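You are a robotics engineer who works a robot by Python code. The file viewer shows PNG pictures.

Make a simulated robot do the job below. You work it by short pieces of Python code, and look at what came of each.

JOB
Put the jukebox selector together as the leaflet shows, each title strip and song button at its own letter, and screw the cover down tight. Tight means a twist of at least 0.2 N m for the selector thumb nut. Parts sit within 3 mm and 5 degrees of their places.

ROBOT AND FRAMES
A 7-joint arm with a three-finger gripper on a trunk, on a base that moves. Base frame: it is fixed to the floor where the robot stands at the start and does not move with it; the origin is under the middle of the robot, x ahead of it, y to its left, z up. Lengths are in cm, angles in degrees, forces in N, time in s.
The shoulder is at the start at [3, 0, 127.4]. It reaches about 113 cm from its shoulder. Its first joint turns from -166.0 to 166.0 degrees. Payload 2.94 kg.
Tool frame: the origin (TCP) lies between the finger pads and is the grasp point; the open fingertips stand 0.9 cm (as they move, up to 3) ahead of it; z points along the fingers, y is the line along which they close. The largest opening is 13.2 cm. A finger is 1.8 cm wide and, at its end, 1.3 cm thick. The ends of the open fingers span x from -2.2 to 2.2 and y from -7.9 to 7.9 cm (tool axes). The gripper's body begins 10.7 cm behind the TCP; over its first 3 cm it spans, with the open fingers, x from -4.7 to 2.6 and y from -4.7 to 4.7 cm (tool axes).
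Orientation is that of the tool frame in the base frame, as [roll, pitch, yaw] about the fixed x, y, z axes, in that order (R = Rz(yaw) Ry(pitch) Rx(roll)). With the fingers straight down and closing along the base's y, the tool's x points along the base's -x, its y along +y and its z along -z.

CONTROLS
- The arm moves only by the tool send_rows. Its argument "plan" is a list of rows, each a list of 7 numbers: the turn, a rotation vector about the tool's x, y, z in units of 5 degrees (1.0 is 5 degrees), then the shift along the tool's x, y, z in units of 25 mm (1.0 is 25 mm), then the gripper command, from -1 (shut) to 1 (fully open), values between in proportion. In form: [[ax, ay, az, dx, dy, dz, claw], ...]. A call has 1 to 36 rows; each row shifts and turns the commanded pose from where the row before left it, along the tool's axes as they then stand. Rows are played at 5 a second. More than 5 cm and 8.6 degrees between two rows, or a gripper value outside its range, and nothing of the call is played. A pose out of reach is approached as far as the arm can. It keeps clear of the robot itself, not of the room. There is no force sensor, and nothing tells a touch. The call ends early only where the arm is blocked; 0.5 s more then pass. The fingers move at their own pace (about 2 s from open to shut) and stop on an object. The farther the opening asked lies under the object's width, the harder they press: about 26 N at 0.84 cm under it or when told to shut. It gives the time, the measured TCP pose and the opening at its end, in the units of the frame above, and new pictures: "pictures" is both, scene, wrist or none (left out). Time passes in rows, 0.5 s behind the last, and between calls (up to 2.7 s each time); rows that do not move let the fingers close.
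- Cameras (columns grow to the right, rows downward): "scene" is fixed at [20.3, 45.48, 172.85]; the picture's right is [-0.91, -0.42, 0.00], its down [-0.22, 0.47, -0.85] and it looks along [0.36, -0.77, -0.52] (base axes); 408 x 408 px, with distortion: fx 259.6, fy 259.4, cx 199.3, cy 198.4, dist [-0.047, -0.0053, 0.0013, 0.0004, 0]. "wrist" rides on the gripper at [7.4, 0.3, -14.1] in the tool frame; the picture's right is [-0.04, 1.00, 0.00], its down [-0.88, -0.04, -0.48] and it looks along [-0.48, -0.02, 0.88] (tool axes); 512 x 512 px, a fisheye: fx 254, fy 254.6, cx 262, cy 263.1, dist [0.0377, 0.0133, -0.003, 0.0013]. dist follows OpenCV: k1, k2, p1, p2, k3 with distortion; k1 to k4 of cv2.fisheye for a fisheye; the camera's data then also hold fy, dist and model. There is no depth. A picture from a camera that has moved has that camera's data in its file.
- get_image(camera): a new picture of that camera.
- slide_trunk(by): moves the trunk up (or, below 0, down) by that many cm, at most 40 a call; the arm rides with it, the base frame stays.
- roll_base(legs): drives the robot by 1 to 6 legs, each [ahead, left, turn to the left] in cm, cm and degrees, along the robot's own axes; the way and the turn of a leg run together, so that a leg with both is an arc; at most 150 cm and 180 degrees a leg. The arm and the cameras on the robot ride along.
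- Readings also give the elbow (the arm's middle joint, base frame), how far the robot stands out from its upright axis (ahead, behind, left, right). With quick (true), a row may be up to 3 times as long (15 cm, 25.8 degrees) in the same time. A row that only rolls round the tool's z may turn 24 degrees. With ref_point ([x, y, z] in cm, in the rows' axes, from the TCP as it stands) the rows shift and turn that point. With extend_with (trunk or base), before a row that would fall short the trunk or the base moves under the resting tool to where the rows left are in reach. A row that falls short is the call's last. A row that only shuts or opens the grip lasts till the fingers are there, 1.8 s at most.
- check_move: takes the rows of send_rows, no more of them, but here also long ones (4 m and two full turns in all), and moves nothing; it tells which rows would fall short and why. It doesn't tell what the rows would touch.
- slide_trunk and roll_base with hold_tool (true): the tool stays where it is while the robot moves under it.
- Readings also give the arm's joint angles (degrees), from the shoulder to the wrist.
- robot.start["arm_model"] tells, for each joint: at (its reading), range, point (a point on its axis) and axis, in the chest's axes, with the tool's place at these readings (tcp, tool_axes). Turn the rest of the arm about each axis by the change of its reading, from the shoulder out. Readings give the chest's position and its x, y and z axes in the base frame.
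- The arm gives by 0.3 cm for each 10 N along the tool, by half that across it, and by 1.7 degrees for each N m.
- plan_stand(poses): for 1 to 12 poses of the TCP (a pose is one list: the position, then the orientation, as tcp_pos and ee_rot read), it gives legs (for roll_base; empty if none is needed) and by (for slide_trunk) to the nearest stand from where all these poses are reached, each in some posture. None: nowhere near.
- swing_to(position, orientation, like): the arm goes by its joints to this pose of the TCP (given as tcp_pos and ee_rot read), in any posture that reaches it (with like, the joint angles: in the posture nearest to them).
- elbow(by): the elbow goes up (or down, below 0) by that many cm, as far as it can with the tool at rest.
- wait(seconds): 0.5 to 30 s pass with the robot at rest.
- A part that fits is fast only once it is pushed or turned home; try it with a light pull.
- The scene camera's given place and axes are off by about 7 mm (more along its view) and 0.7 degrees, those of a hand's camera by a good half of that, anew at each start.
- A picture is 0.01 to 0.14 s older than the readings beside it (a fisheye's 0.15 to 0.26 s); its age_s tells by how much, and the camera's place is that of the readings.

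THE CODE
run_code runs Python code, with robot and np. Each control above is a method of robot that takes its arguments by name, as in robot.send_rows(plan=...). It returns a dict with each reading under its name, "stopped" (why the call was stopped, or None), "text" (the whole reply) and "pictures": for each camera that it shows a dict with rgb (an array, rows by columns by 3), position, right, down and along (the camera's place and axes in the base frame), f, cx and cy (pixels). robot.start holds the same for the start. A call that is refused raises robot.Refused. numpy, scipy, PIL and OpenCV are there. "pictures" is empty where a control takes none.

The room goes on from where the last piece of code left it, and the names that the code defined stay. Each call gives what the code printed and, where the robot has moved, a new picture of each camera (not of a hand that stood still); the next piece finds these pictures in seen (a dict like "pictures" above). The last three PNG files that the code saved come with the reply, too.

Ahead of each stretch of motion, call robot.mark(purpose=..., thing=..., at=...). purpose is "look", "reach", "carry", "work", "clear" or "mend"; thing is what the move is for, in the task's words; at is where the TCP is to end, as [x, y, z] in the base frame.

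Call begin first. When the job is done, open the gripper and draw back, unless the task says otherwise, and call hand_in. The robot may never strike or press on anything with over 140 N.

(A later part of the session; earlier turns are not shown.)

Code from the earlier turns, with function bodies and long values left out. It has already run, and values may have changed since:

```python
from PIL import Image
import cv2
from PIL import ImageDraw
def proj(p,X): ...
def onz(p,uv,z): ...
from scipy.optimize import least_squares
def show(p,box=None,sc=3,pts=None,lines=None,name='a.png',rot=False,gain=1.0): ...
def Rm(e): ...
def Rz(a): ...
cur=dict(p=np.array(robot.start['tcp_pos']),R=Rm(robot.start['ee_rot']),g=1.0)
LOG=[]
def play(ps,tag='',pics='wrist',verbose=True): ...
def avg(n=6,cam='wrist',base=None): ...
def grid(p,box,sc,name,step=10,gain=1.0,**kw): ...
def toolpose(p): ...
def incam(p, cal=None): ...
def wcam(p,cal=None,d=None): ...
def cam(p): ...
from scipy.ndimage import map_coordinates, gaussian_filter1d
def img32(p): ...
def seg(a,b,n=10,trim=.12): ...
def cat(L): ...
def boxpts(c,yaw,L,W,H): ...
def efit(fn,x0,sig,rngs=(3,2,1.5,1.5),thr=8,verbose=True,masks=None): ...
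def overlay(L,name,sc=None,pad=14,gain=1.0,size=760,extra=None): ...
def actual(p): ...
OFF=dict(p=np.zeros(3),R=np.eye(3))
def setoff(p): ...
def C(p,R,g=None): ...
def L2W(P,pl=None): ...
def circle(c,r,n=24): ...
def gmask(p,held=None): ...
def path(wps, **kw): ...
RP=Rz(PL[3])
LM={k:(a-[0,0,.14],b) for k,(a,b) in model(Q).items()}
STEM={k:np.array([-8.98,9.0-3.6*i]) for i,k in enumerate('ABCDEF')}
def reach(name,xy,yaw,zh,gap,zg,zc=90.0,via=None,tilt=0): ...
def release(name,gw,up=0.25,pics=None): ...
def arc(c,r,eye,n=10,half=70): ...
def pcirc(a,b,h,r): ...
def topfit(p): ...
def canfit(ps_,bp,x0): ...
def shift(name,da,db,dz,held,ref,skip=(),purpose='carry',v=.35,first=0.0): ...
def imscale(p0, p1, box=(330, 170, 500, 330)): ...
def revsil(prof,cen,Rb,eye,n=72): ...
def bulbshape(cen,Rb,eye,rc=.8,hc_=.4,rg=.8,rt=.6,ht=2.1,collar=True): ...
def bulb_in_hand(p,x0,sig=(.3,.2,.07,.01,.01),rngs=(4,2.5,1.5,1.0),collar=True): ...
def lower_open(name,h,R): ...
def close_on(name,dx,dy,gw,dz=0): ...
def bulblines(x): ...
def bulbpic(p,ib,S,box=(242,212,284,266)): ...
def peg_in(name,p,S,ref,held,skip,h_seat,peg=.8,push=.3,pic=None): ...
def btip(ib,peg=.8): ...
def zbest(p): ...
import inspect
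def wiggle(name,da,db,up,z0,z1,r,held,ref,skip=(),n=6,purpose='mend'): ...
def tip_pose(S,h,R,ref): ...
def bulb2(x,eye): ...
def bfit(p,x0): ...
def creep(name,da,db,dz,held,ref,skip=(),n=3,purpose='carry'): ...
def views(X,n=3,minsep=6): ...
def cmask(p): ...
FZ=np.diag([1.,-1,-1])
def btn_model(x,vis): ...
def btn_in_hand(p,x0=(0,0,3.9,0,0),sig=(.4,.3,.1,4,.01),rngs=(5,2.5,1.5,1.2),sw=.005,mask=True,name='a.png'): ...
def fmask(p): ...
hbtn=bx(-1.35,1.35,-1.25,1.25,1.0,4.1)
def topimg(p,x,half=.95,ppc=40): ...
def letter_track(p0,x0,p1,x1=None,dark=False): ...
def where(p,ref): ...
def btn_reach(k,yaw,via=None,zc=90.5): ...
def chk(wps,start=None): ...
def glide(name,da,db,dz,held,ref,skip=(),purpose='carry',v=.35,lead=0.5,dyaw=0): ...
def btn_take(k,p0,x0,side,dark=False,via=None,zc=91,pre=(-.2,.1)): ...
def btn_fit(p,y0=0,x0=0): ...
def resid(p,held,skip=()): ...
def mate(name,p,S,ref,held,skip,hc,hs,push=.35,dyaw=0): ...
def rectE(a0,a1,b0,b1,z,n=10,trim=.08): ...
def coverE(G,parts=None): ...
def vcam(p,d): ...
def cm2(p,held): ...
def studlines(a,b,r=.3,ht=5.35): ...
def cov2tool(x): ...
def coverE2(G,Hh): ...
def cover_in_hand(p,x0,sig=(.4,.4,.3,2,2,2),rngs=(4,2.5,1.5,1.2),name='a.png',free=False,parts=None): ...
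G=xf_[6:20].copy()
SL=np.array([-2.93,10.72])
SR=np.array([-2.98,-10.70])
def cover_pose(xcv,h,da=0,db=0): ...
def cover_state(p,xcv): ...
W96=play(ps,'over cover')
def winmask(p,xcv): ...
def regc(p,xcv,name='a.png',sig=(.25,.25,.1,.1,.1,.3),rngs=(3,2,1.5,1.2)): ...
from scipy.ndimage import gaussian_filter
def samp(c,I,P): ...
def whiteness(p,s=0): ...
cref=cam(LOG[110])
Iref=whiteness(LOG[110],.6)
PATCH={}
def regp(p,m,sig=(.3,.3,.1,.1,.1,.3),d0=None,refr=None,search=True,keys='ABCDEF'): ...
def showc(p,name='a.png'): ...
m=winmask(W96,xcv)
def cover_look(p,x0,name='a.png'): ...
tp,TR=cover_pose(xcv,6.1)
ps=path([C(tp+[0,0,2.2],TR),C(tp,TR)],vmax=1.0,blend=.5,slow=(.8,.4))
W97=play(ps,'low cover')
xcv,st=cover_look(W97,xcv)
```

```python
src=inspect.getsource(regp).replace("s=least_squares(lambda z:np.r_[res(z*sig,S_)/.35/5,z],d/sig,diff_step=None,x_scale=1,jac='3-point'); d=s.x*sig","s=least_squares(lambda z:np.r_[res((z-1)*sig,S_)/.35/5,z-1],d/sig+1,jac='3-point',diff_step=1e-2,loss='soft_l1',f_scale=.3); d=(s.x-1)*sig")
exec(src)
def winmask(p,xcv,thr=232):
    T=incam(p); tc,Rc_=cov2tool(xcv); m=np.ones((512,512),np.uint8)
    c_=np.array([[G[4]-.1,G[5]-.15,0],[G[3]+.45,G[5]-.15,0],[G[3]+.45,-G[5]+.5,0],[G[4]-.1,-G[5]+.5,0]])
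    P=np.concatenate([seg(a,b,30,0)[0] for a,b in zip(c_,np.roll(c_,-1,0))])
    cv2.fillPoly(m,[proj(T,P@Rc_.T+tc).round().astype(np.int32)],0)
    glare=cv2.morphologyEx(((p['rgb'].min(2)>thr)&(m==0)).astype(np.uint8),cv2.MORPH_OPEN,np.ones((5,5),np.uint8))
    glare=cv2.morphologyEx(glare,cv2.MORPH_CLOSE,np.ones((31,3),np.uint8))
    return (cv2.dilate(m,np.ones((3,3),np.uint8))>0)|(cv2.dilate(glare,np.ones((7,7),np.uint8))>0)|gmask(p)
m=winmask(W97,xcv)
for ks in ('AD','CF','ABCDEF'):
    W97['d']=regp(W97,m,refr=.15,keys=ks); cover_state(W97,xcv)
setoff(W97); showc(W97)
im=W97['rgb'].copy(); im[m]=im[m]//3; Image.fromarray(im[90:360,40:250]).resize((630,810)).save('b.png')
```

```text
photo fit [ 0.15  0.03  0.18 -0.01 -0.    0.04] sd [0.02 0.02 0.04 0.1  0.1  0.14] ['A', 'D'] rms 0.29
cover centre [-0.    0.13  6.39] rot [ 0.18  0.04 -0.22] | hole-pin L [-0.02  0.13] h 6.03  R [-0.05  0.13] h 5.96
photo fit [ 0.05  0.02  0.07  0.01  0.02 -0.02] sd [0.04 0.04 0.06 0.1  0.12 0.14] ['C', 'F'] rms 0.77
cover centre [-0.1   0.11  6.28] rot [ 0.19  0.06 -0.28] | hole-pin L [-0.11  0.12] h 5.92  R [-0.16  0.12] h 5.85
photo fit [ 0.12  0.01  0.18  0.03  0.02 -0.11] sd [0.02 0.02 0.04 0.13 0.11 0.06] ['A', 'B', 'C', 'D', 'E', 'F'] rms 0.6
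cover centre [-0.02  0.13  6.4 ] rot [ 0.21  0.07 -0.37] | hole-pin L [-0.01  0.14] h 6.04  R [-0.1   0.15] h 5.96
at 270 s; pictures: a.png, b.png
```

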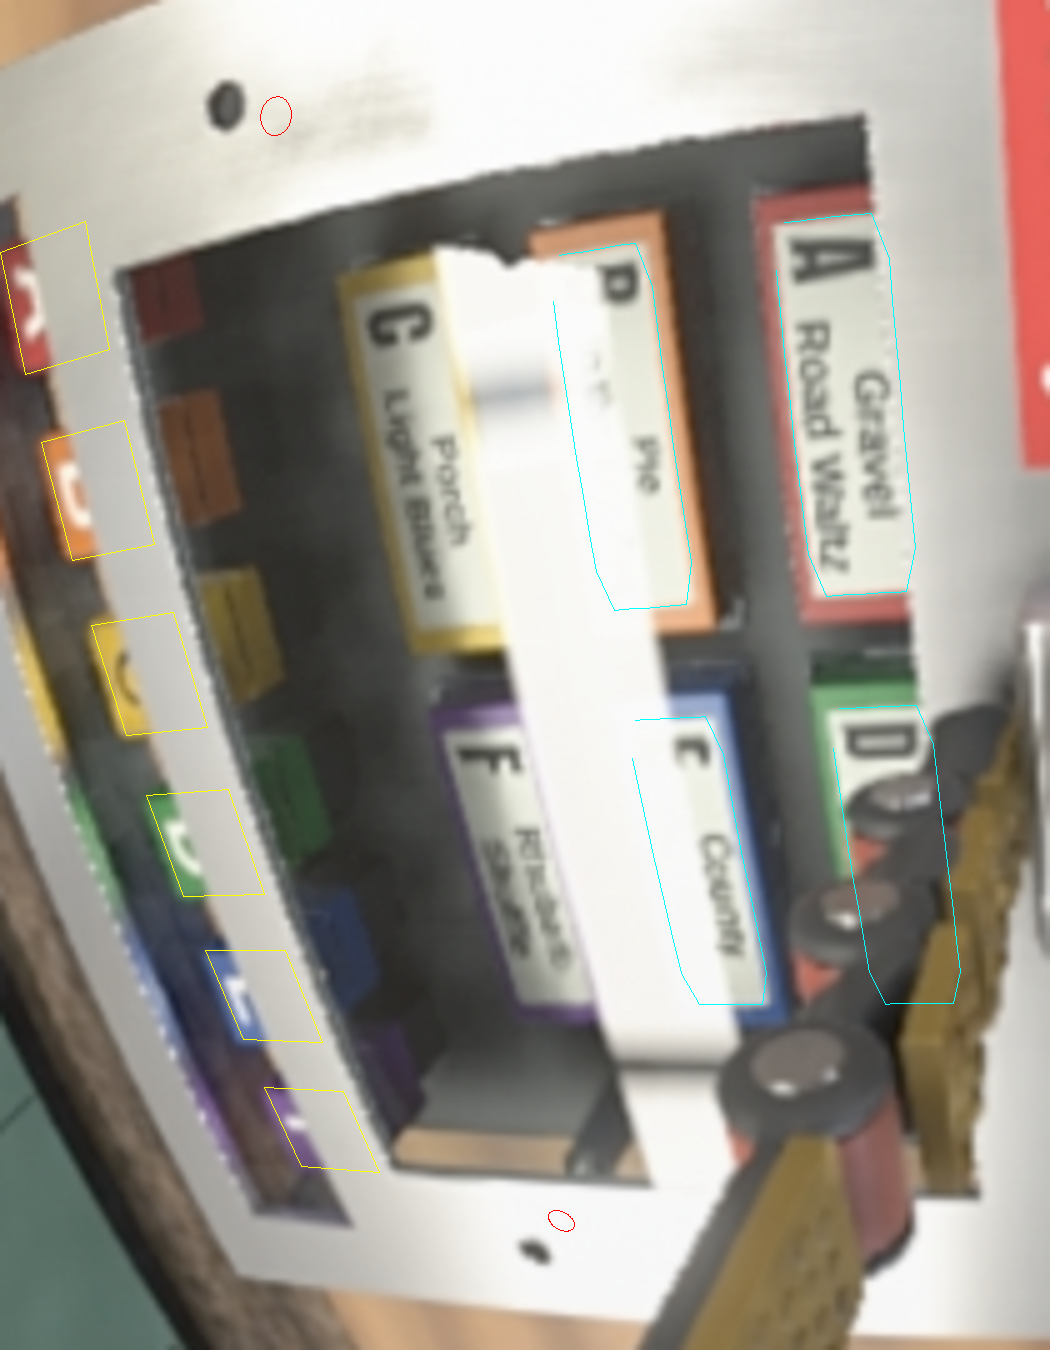

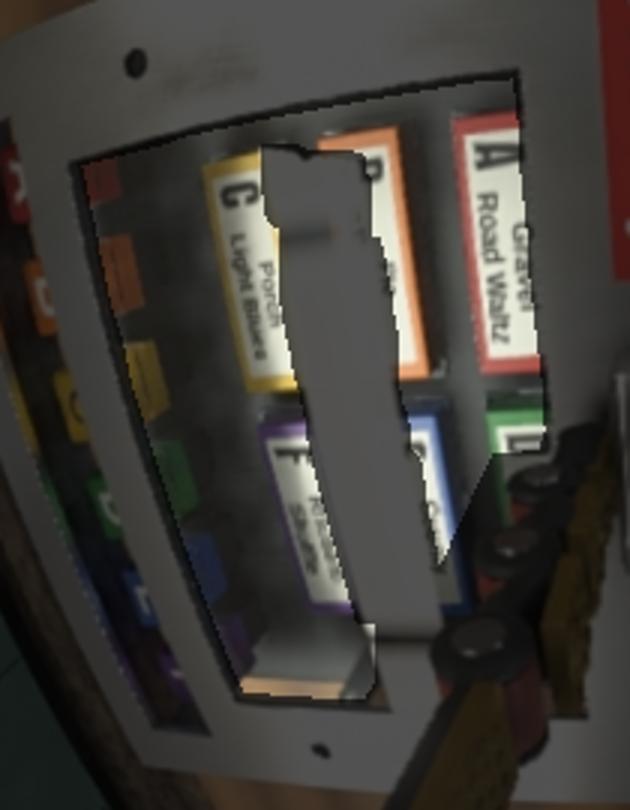

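```python
PSH={}
for k in 'ABCDEF':
    P0=LM['s'+k][0]; lo,hi=P0.min(0),P0.max(0); PSH[k]=(len(np.arange(lo[1]-.18,hi[1]+.19,.07)),len(np.arange(lo[0]-.18,hi[0]+.19,.07)))
def regp(p,m,sig=(.3,.3,.1,.1,.1,.3),d0=None,refr=.15,search=True,keys='ABCDEF',hp=3.0):
    I=whiteness(p); sig=np.array(sig)
    def PP(c,P):
        if not refr: return P
        v=P-c['position']; r=np.hypot(v[:,0],v[:,1]); tn=r/-v[:,2]; s=tn/np.sqrt(1+tn*tn)/1.5; sh=refr*(tn-s/np.sqrt(1-s*s))
        return P+np.c_[v[:,:2]/r[:,None]*sh[:,None],0*r]
    def feat(v,ok,k,w):
        V=np.log(v+30).reshape(PSH[k]); f=(V-gaussian_filter(V*ok,hp)/w)[ok]; return f/f.std()
    def sel(d):
        c=wcam(p,None,d); S_={}
        for k in keys:
            uv=proj(c,PATCH[k][0]).round().astype(int); ok=(~m[np.clip(uv[:,1],0,511),np.clip(uv[:,0],0,511)]).reshape(PSH[k])
            if ok.sum()>300: w=gaussian_filter(ok*1.0,hp)+1e-6; S_[k]=(ok,w,feat(PATCH[k][1],ok,k,w))
        return S_
    def res(d,S_):
        c=wcam(p,None,d); return np.concatenate([feat(samp(c,I,PP(c,PATCH[k][0]))[0],ok,k,w)-r for k,(ok,w,r) in S_.items()])
    d=np.zeros(6) if d0 is None else np.array(d0); S_=sel(d)
    if search:
        _,i,j=min((np.mean(res(d+[i,j,0,0,0,0],S_)**2),i,j) for i in np.arange(-.4,.41,.1) for j in np.arange(-.4,.41,.1)); d=d+[i,j,0,0,0,0]
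    for _ in range(2):
        S_=sel(d); s=least_squares(lambda z:np.r_[res((z-1)*sig,S_)/.4/5,z-1],d/sig+1,jac='3-point',diff_step=1e-2); d=(s.x-1)*sig
    print('photo fit',d.round(2),'sd',(np.sqrt(np.diag(np.linalg.inv(s.jac.T@s.jac)))*sig).round(2),list(S_),'rms',res(d,S_).std().round(2)); return d
for ks in ('AD','CF','ABCDEF'):
    W97['d']=regp(W97,m,keys=ks); cover_state(W97,xcv)
setoff(W97); print(W97['tcp'],toolpose(W97)[0],actual(W97)[0],cur['p'])
```

```text
photo fit [ 0.11  0.02  0.15  0.02  0.01 -0.01] sd [0.02 0.02 0.03 0.09 0.09 0.11] ['A', 'D'] rms 0.32
cover centre [-0.03  0.12  6.37] rot [ 0.2   0.05 -0.26] | hole-pin L [-0.04  0.13] h 6.01  R [-0.09  0.13] h 5.93
photo fit [ 0.1   0.01  0.12  0.03  0.07 -0.04] sd [0.02 0.02 0.03 0.08 0.09 0.06] ['C', 'F'] rms 0.42
cover centre [-0.04  0.12  6.34] rot [ 0.2   0.11 -0.3 ] | hole-pin L [-0.05  0.13] h 5.99  R [-0.11  0.13] h 5.91
photo fit [ 0.11  0.01  0.14  0.04  0.03 -0.04] sd [0.01 0.01 0.02 0.06 0.07 0.03] ['A', 'B', 'C', 'D', 'E', 'F'] rms 0.37
cover centre [-0.03  0.12  6.36] rot [ 0.22  0.08 -0.3 ] | hole-pin L [-0.04  0.13] h 6.01  R [-0.1   0.13] h 5.93
[ 64.9  -40.31  89.01] [ 64.99 -40.4   88.86] [ 65.1  -40.39  89.  ] [ 64.98 -40.58  88.44]
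at 270 s; pictures: none, as the robot has not moved
```

```python
def cover_step(xcv,da,db,dz,dyaw=0,v=.25,lead=.6,purpose='carry',tag='cover',pre=0):
    tc,Rc_=cov2tool(xcv); piv=cur['p']+cur['R']@(tc+Rc_@[-3,0,0]); p0,R0=cur['p'].copy(),cur['R'].copy()
    n=max(2,int(np.ceil(abs(dz)/v))); ps=[]
    for i in range(-pre,n):
        f=1 if pre else min(1,(i+1)/n/lead); Q=Rz(dyaw*f); ps.append((piv+Q@(p0-piv)+RP@[da*f,db*f,dz*max(0,i+1)/n],Q@R0,cur['g']))
    robot.mark(purpose=purpose,thing='cover',at=(cur['mp']+ps[-1][0]-p0).tolist())
    p=play(ps,tag); x,st=cover_look(p,xcv); return p,x,st
W98,xcv,st=cover_step(xcv,.06,-.11,-.42,dyaw=.12,v=.15)
```

```text
cover rows 3 t 271.2 tcp [ 64.92 -40.49  88.62] err [-0.1   0.19  0.6 ] rot err [-0.12  0.26  0.04] gap 2.4 J [32.3, 16.0, 35.9, 90.9, -0.6, 38.8, 70.3]
fit [ 0.09 -0.05  3.21 -1.81 -0.12 -0.01] sd [0.01 0.   0.01 0.04 0.04 0.02] n 220 med px 0.14
photo fit [ 0.13 -0.01  0.08  0.09 -0.02  0.03] sd [0.01 0.01 0.02 0.06 0.07 0.03] ['A', 'B', 'C', 'D', 'E', 'F'] rms 0.37
cover centre [-0.06  0.05  5.84] rot [ 0.09  0.07 -0.16] | hole-pin L [-0.09  0.05] h 5.46  R [-0.1   0.05] h 5.43
at 271 s; pictures: scene, wrist, a.png
```

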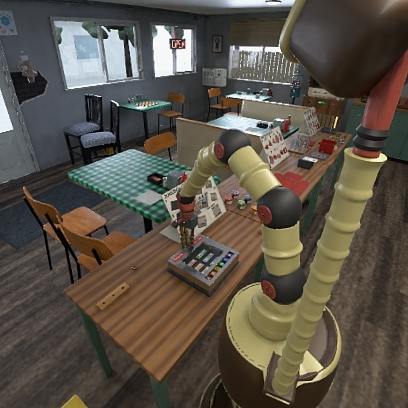

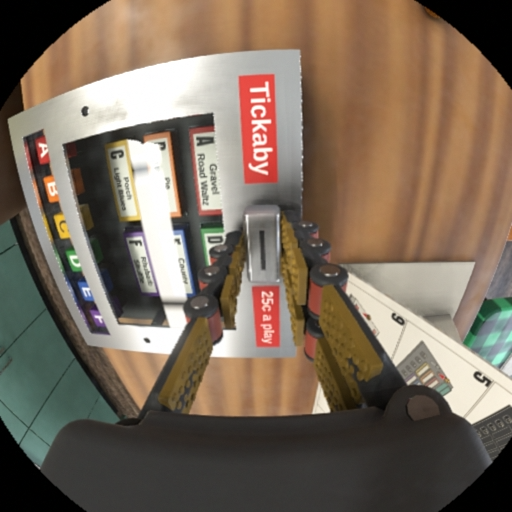

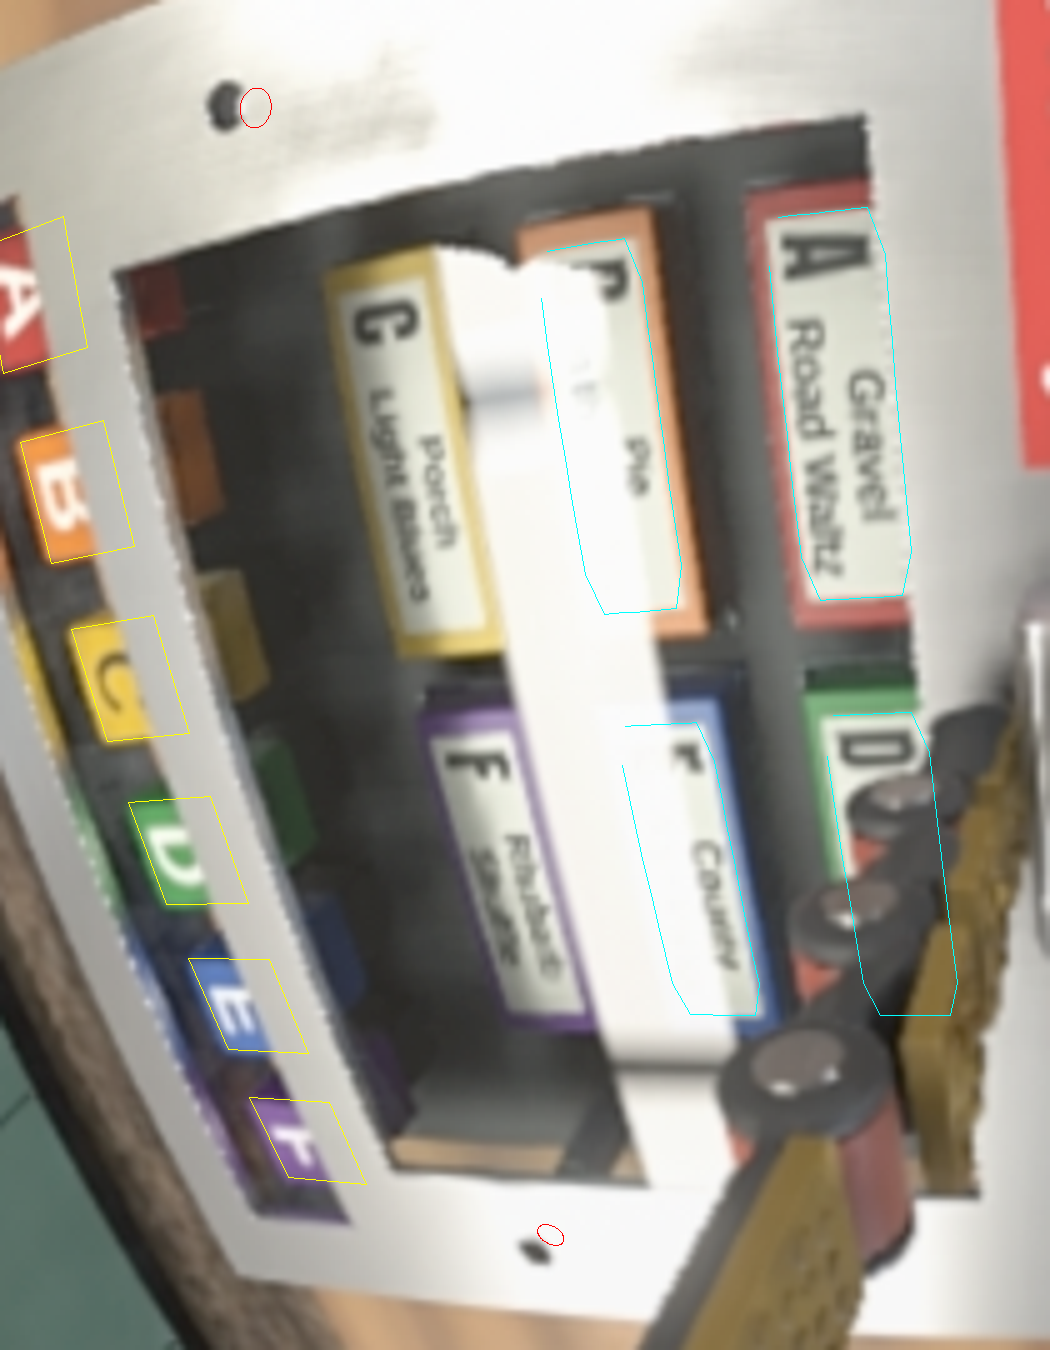

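```python
W99,xcv,st=cover_step(xcv,.08,-.04,-.75,v=.2,pre=1)
o=Image.new('RGB',(1300,640)); o.paste(show(W99,(70,95,102,127),20,name=None),(0,0)); o.paste(show(W99,(131,324,163,356),20,name=None),(650,0)); o.save('b.png')
```

```text
cover rows 5 t 272.4 tcp [ 65.   -40.31  87.82] err [-0.09  0.42  0.55] rot err [-0.02  0.24  0.04] gap 2.4 J [32.2, 16.8, 36.1, 90.4, -0.4, 38.2, 70.2]
fit [ 0.09 -0.05  3.22 -1.81 -0.11  0.  ] sd [0.01 0.   0.01 0.04 0.04 0.02] n 221 med px 0.16
photo fit [ 0.1  -0.11  0.06  0.09 -0.01 -0.09] sd [0.01 0.01 0.02 0.06 0.07 0.03] ['A', 'B', 'C', 'D', 'F'] rms 0.35
cover centre [0.17 0.02 5.21] rot [ 0.27  0.03 -0.21] | hole-pin L [0.15 0.02] h 4.86  R [0.12 0.02] h 4.76
at 272 s; pictures: scene, wrist, a.png, b.png
```

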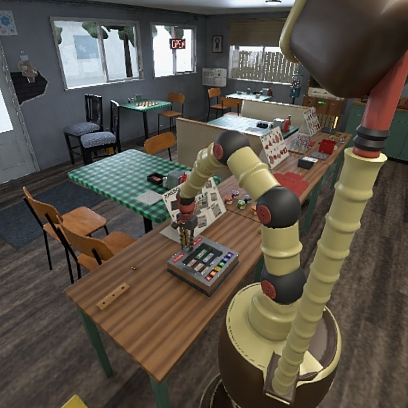

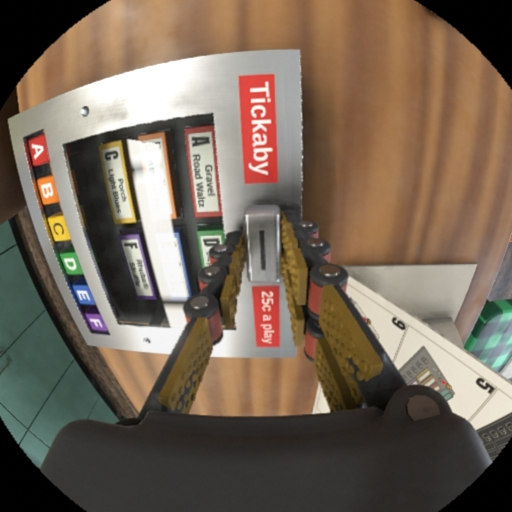

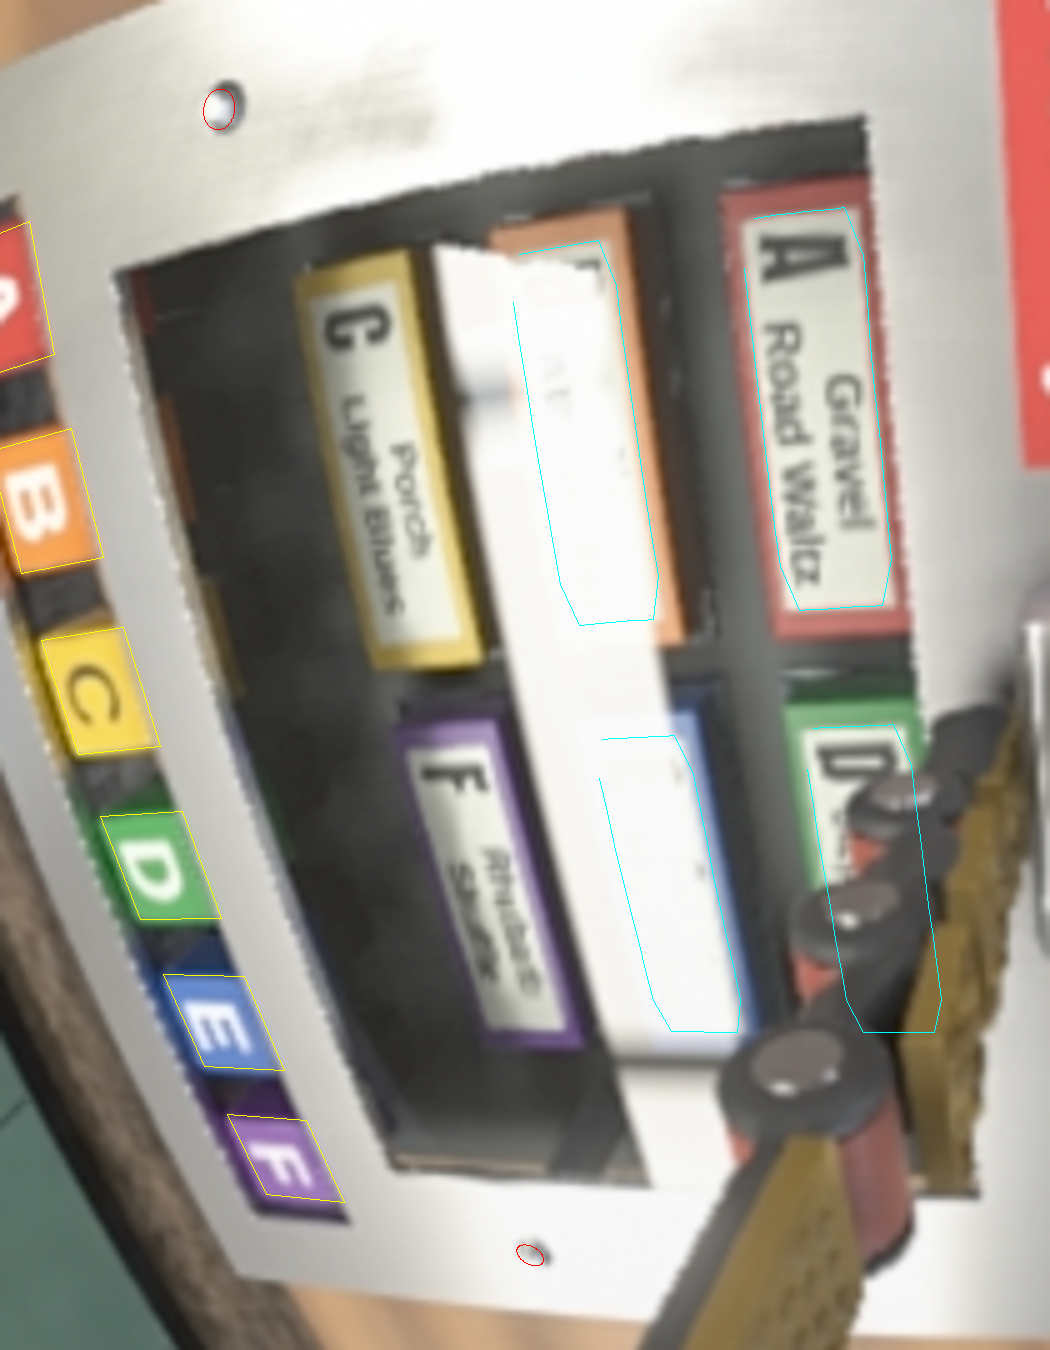

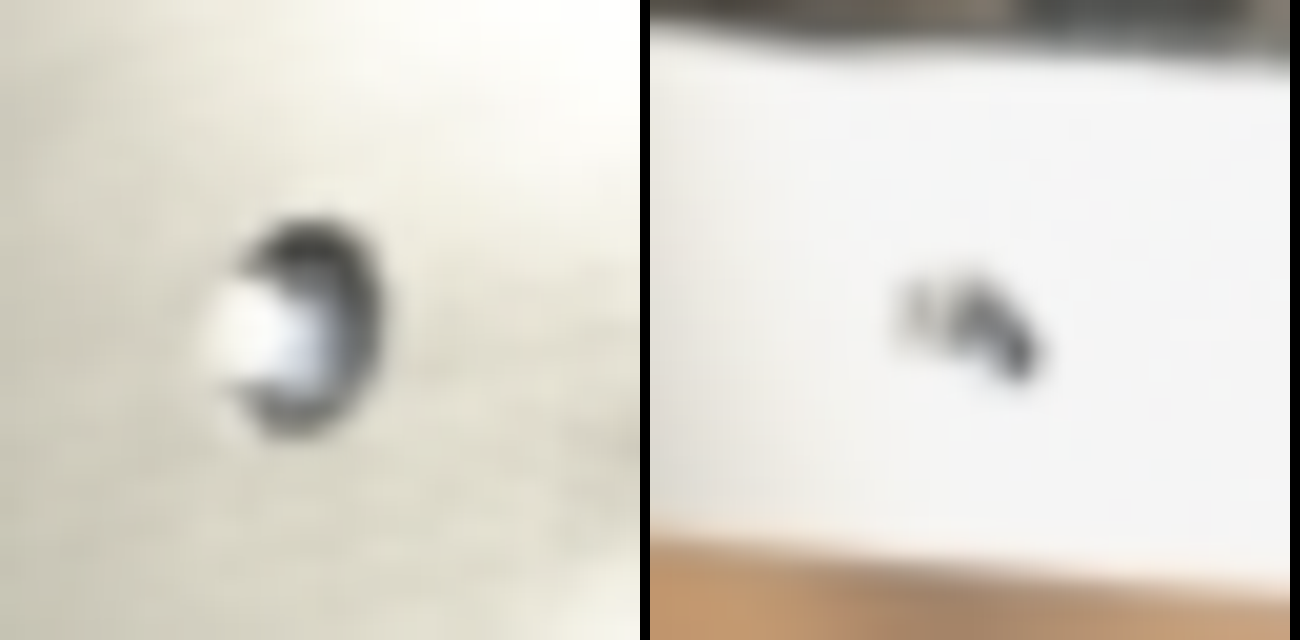

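```python
W100,xcv,st=cover_step(xcv,-.08,0,-1.5,v=.3,purpose='carry')
grid(W100,(0,0,512,512),2.5,'b.png',step=20); print(OFF['p'])
```

```text
cover rows 5 t 273.6 tcp [ 64.95 -40.37  86.76] err [-0.06  0.35  0.99] rot err [-0.12  0.26  0.04] gap 2.4 J [32.2, 17.6, 36.6, 90.2, -0.7, 37.2, 70.5]
fit [ 0.09 -0.05  3.23 -1.78 -0.24  0.03] sd [0.01 0.   0.01 0.04 0.05 0.02] n 219 med px 0.16
photo fit [ 0.13 -0.16 -0.07  0.11 -0.05 -0.13] sd [0.01 0.01 0.02 0.06 0.08 0.03] ['A', 'C', 'F'] rms 0.31
cover centre [0.01 0.06 4.07] rot [-0.02  0.1  -0.36] | hole-pin L [0.02 0.07] h 3.67  R [-0.07  0.07] h 3.68
[-0.12 -0.25 -0.94]
at 274 s; pictures: scene, wrist, a.png, b.png
```

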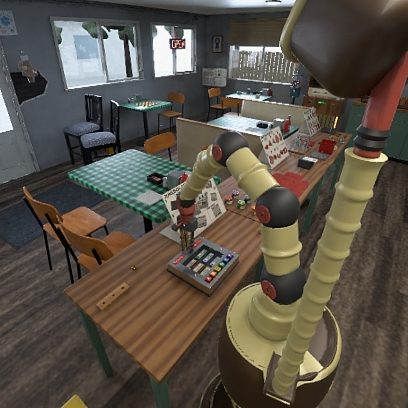

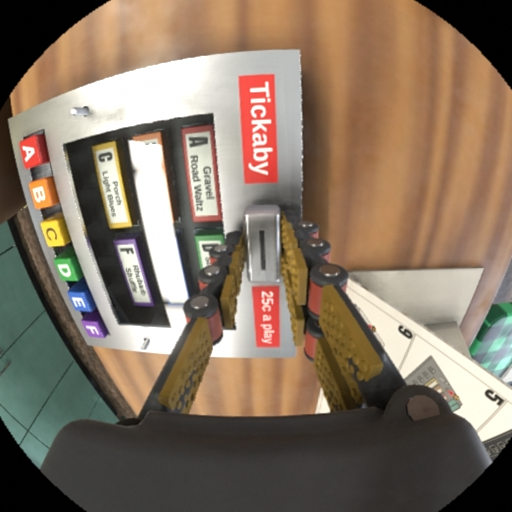

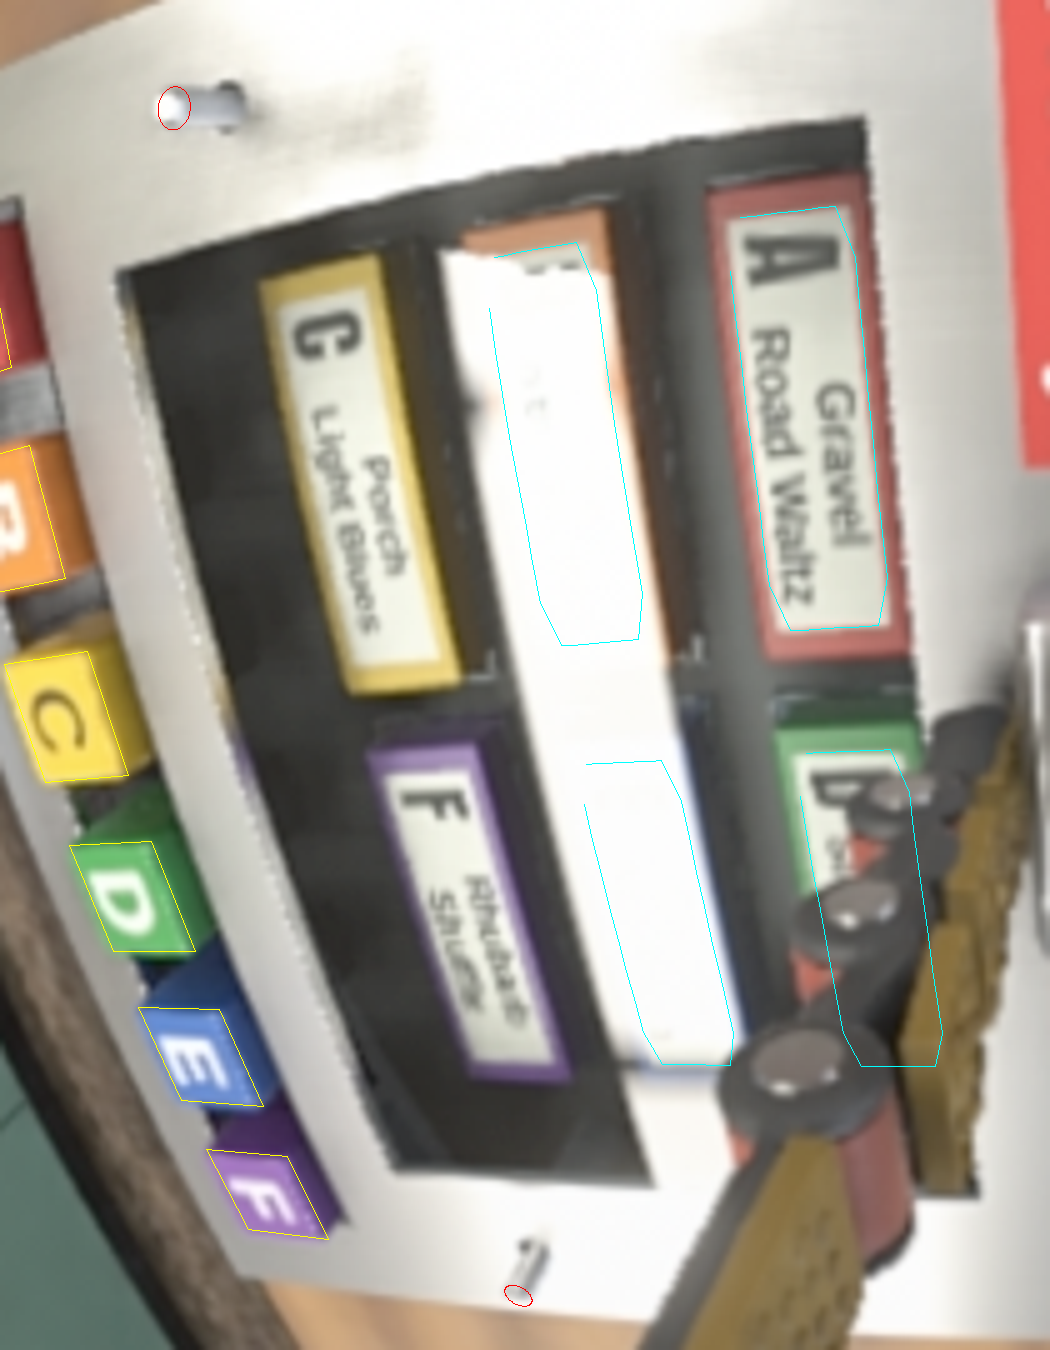

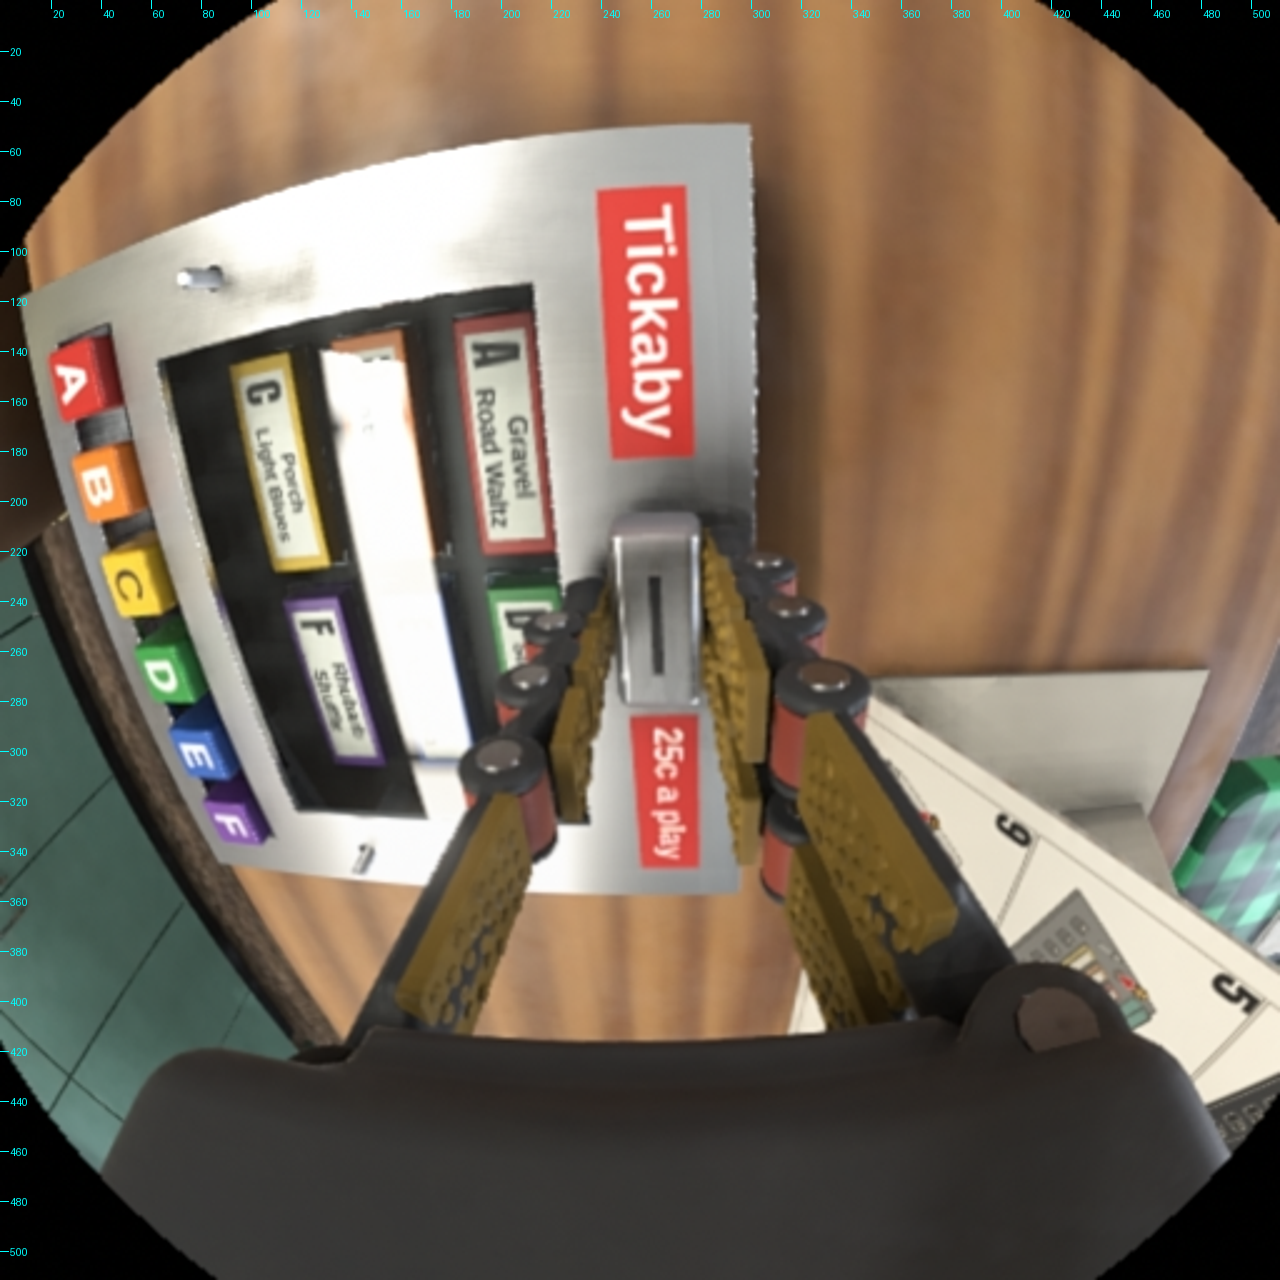

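```python
NUT0={1:(85.4,-22.7),2:(37.5,-76.5)}
o=Image.new('RGB',(1800,720)); VN={}
for r,(k,(x,y)) in enumerate(NUT0.items()):
    VN[k]=views([x,y,79.1],5); print(k,VN[k])
    for i,li in enumerate(VN[k]):
        c=cam(LOG[li]); uv=proj(c,[[x,y,78.7]])[0].round().astype(int)
        o.paste(show(c,(uv[0]-30,uv[1]-30,uv[0]+30,uv[1]+30),6,name=None),(i*360,r*360))
o.save('a.png')
```

```text
1 [97, 47, 26, 103, 74]
2 [31, 19, 3, 5, 2]
at 274 s; pictures: a.png
```

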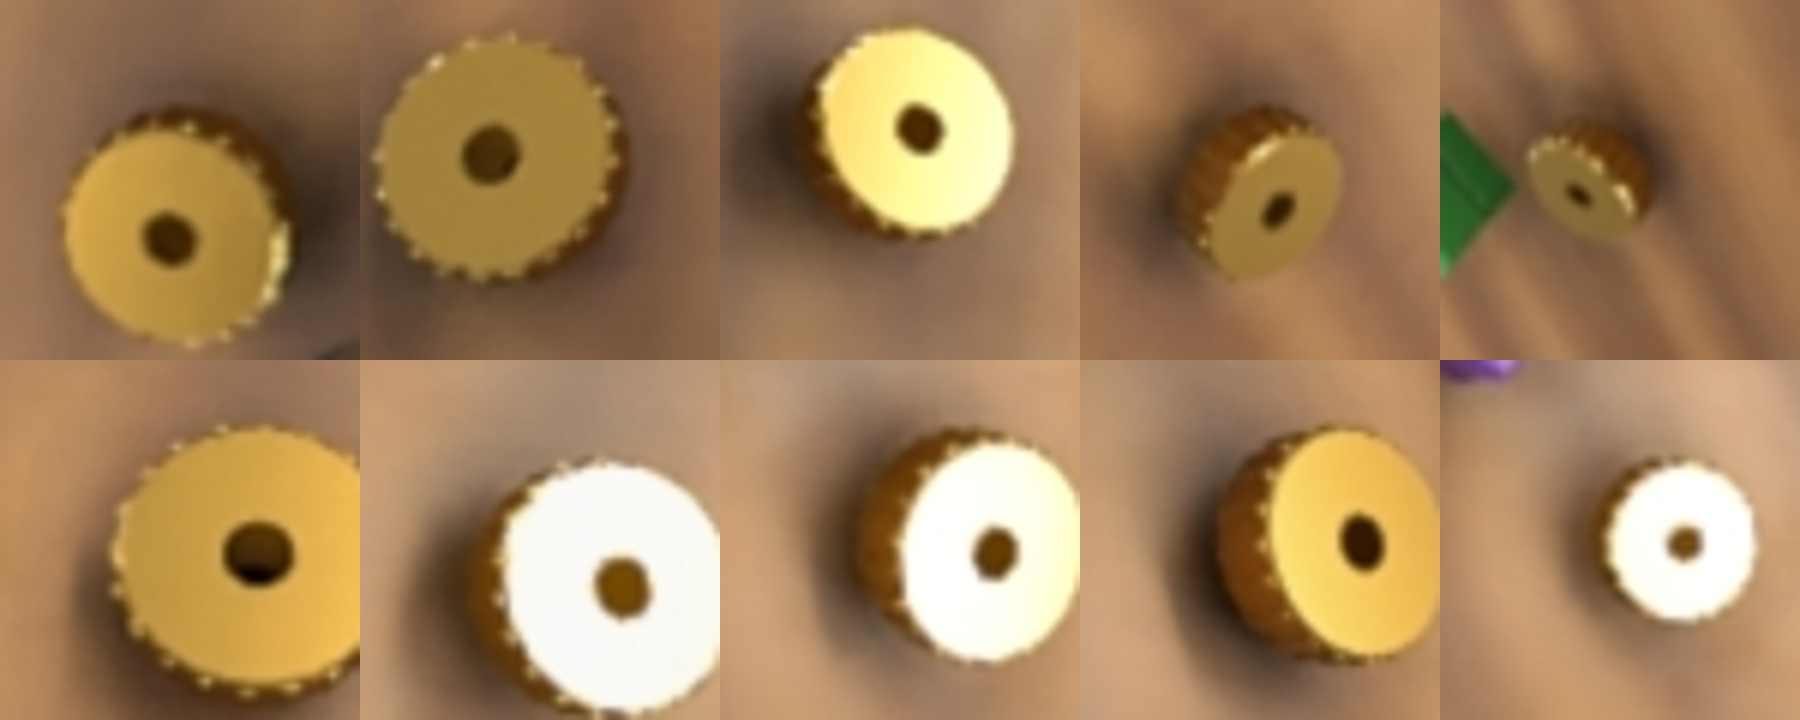

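```python
def nutE(cen,r,H,rh,eye,Rn=np.eye(3),bottom=True):
    e=Rn.T@(eye-cen); E=[circle([0,0,0],r,36),circle([0,0,0],rh,14)]
    if bottom: E.append(arc([0,0,-H],r,e,12,50))
    P,Tn=cat(E); return P@Rn.T+cen,Tn@Rn.T
NUT={}; LA=[]
for k,ids in ((1,[97,96,47,26,103,74,38]),(2,[108,31,19,3,5,36])):
    ps_=[LOG[i] for i in ids]
    for p in ps_:
        if '_m' not in p: p['_m']=gmask(p)
    # start from the hole's dark spot in each view
    X=[]
    for p in ps_:
        c=cam(p); uv=proj(c,[[*NUT0[k],79.3]])[0]; I=img32(p).sum(2); sc=250/np.linalg.norm(c['position']-[*NUT0[k],79.3])
        dog=gaussian_filter(I,.75*sc)-gaussian_filter(I,.18*sc); u,v=uv.round().astype(int); w=int(1.0*sc)+1
        j=np.unravel_index(dog[v-w:v+w+1,u-w:u+w+1].argmax(),(2*w+1,2*w+1)); X.append(onz(c,[[u-w+j[1],v-w+j[0]]],79.3)[0])
    X=np.array(X); print(X[:,:2].round(2).tolist()); m_=np.median(X,0)
    d0=np.c_[m_[:2]-X[:,:2],0*X[:,0]]
    def fn(x):
        out=[]
        for i,p in enumerate(ps_):
            c=vcam(p,x[6+3*i:9+3*i]); out.append((c,)+nutE(x[:3],*x[3:6],c['position']))
        return out
    x=efit(fn,np.r_[m_,1.25,1.2,.32,d0.ravel()],np.r_[.2,.2,.2,.1,.3,.05,np.tile([.1,.1,.08],len(ids))],rngs=(3,2,1.5),thr=5,verbose=False); print(x[:6],x[6:].reshape(-1,3).mean(0)); NUT[k]=x[:6]; LA+=efit.last[:5]
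o=Image.new('RGB',(1800,720))
overlay(LA[:5],'a.png',size=350,pad=5); overlay(LA[5:],'b.png',size=350,pad=5)
```

```text
[[85.42, -23.24], [85.22, -23.2], [85.76, -23.09], [85.41, -23.32], [85.55, -22.59], [86.06, -22.91], [85.88, -22.98]]
[ 85.53 -23.1   79.26   1.32   0.94   0.32] [-0.06 -0.04  0.  ]
[[36.77, -76.07], [36.77, -76.15], [36.89, -76.06], [36.72, -75.93], [36.6, -76.0], [37.74, -76.1]]
[ 36.79 -76.07  79.35   1.28   1.     0.31] [-0.14 -0.01 -0.  ]
at 274 s; pictures: a.png, b.png
```

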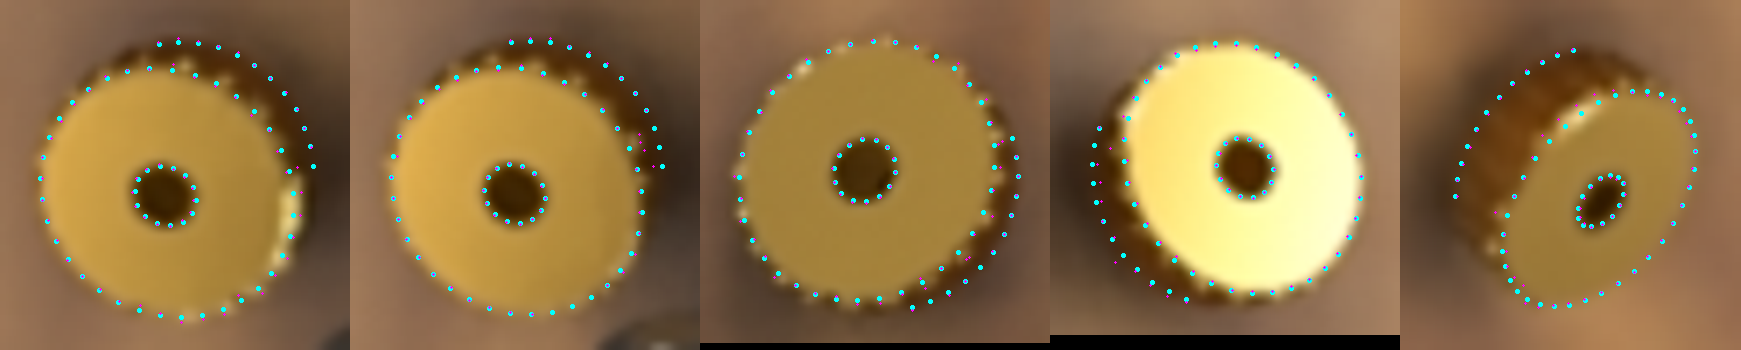

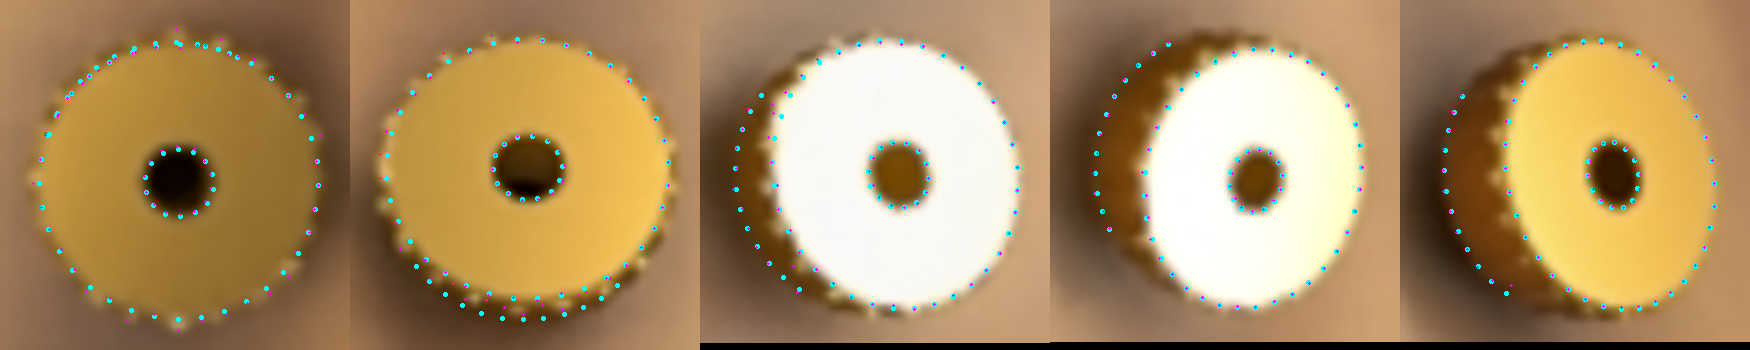

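```python
NR,NH,NHR=1.30,1.1,.32
def nut_in_hand(p,x0,sig=(.4,.4,.1,.01,.01),rngs=(4,2.5,1.5,1.2),name='a.png',find=True,bottom=True):
    T=incam(p); T['mask']=fmask(p); x0=np.array(x0,float)
    if find:
        uv=proj(T,[x0[:3]])[0]; I=img32(p).sum(2); dog=gaussian_filter(I,9)-gaussian_filter(I,2.2); u,v=uv.round().astype(int); w=11
        j=np.unravel_index(dog[v-w:v+w+1,u-w:u+w+1].argmax(),(2*w+1,2*w+1)); x0[:2]=onz(T,[[u-w+j[1],v-w+j[0]]],x0[2])[0][:2]
    x=efit(lambda x:[(T,)+nutE(x[:3],x[5],NH,x[6],T['position'],Rm([x[3],x[4],0])@FZ,bottom=bottom)],np.r_[x0[:5],NR,NHR],np.r_[sig,.02,.02],rngs=rngs,thr=4)
    if name: overlay(efit.last,name,pad=14,gain=1.2)
    return x
release('cover',3.6,up=.45)
W101=reach('selector thumb nut',NUT[1][:2],20,81.6,4.2,81.25,zc=91.5)
z=(actual(W101)[0][2]+W101['tcp'][2])/2-79.25; print('z by pose',z)
xn=nut_in_hand(W101,[0,0,z,0,0])
```

```text
release cover rows 2 t 274.6 tcp [ 64.9  -40.42  86.76] err [-0.11  0.3   0.54] rot err [0.03 0.02 0.04] gap 3.56 J [32.4, 17.4, 36.6, 90.4, -0.3, 37.0, 69.9]
over selector thumb nut rows 21 t 279.7 tcp [ 85.44 -23.06  81.78] err [-0.14  0.26  0.48] rot err [ 0.03  0.22 -0.1 ] gap 4.15 J [10.0, 37.3, 30.1, 69.8, 0.0, 42.7, -30.0]
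z by pose 2.505958738994792
fit [-0.15 -0.18  2.51  0.   -0.    1.32  0.32] sd [0.04 0.01 0.09 0.01 0.01 0.01 0.01] n 62 med px 0.22
at 280 s; pictures: scene, wrist, a.png
```

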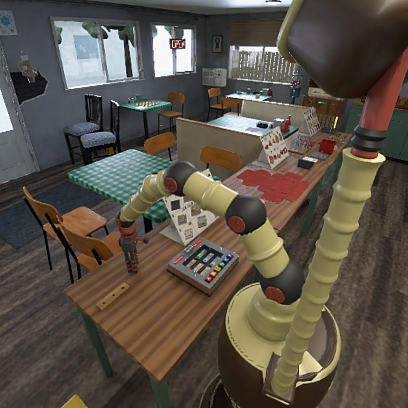

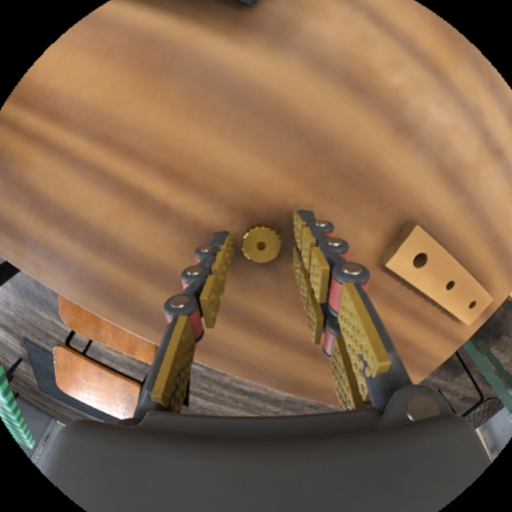

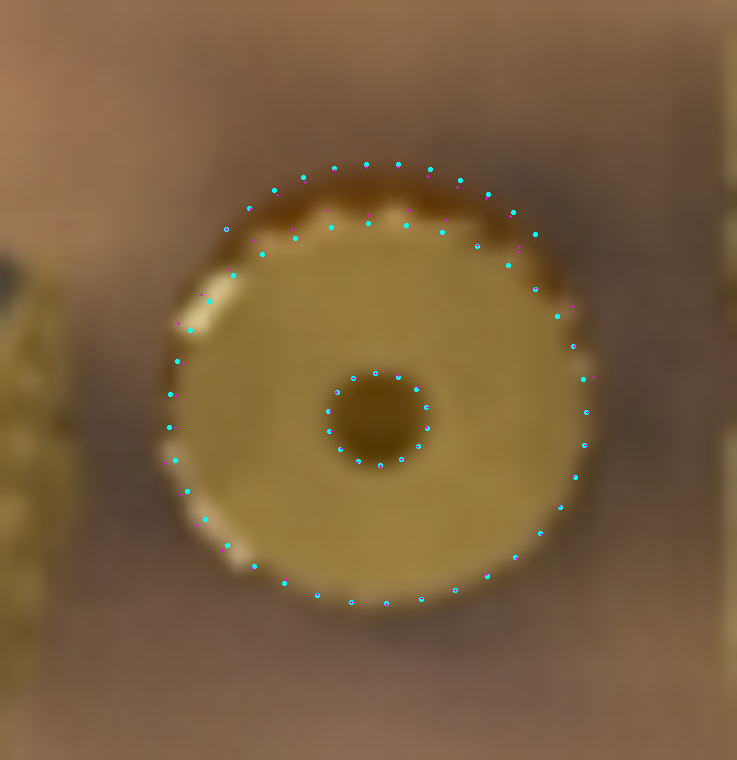

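```python
robot.mark(purpose='reach',thing='selector thumb nut',at=(cur['mp']-[0,0,.5]).tolist())
W102=close_on('selector thumb nut',-.13,-.16,2.05,dz=.48)
xn=nut_in_hand(W102,[0,0,2.03,0,0],sig=(.3,.2,.05,.01,.01)); print(actual(W102)[0])
```

```text
grip selector thumb nut rows 4 t 281.8 tcp [ 85.57 -23.32  81.25] err [-0.19  0.1   0.43] rot err [-0.04  0.41 -0.1 ] gap 2.44 J [10.2, 38.2, 29.9, 69.1, 0.0, 42.9, -30.2]
fit [-0.03  0.02  2.03  0.   -0.    1.3   0.33] sd [0.02 0.01 0.05 0.01 0.01 0.01 0.01] n 47 med px 0.21
[ 85.73 -23.23  81.21]
at 282 s; pictures: scene, wrist, a.png
```

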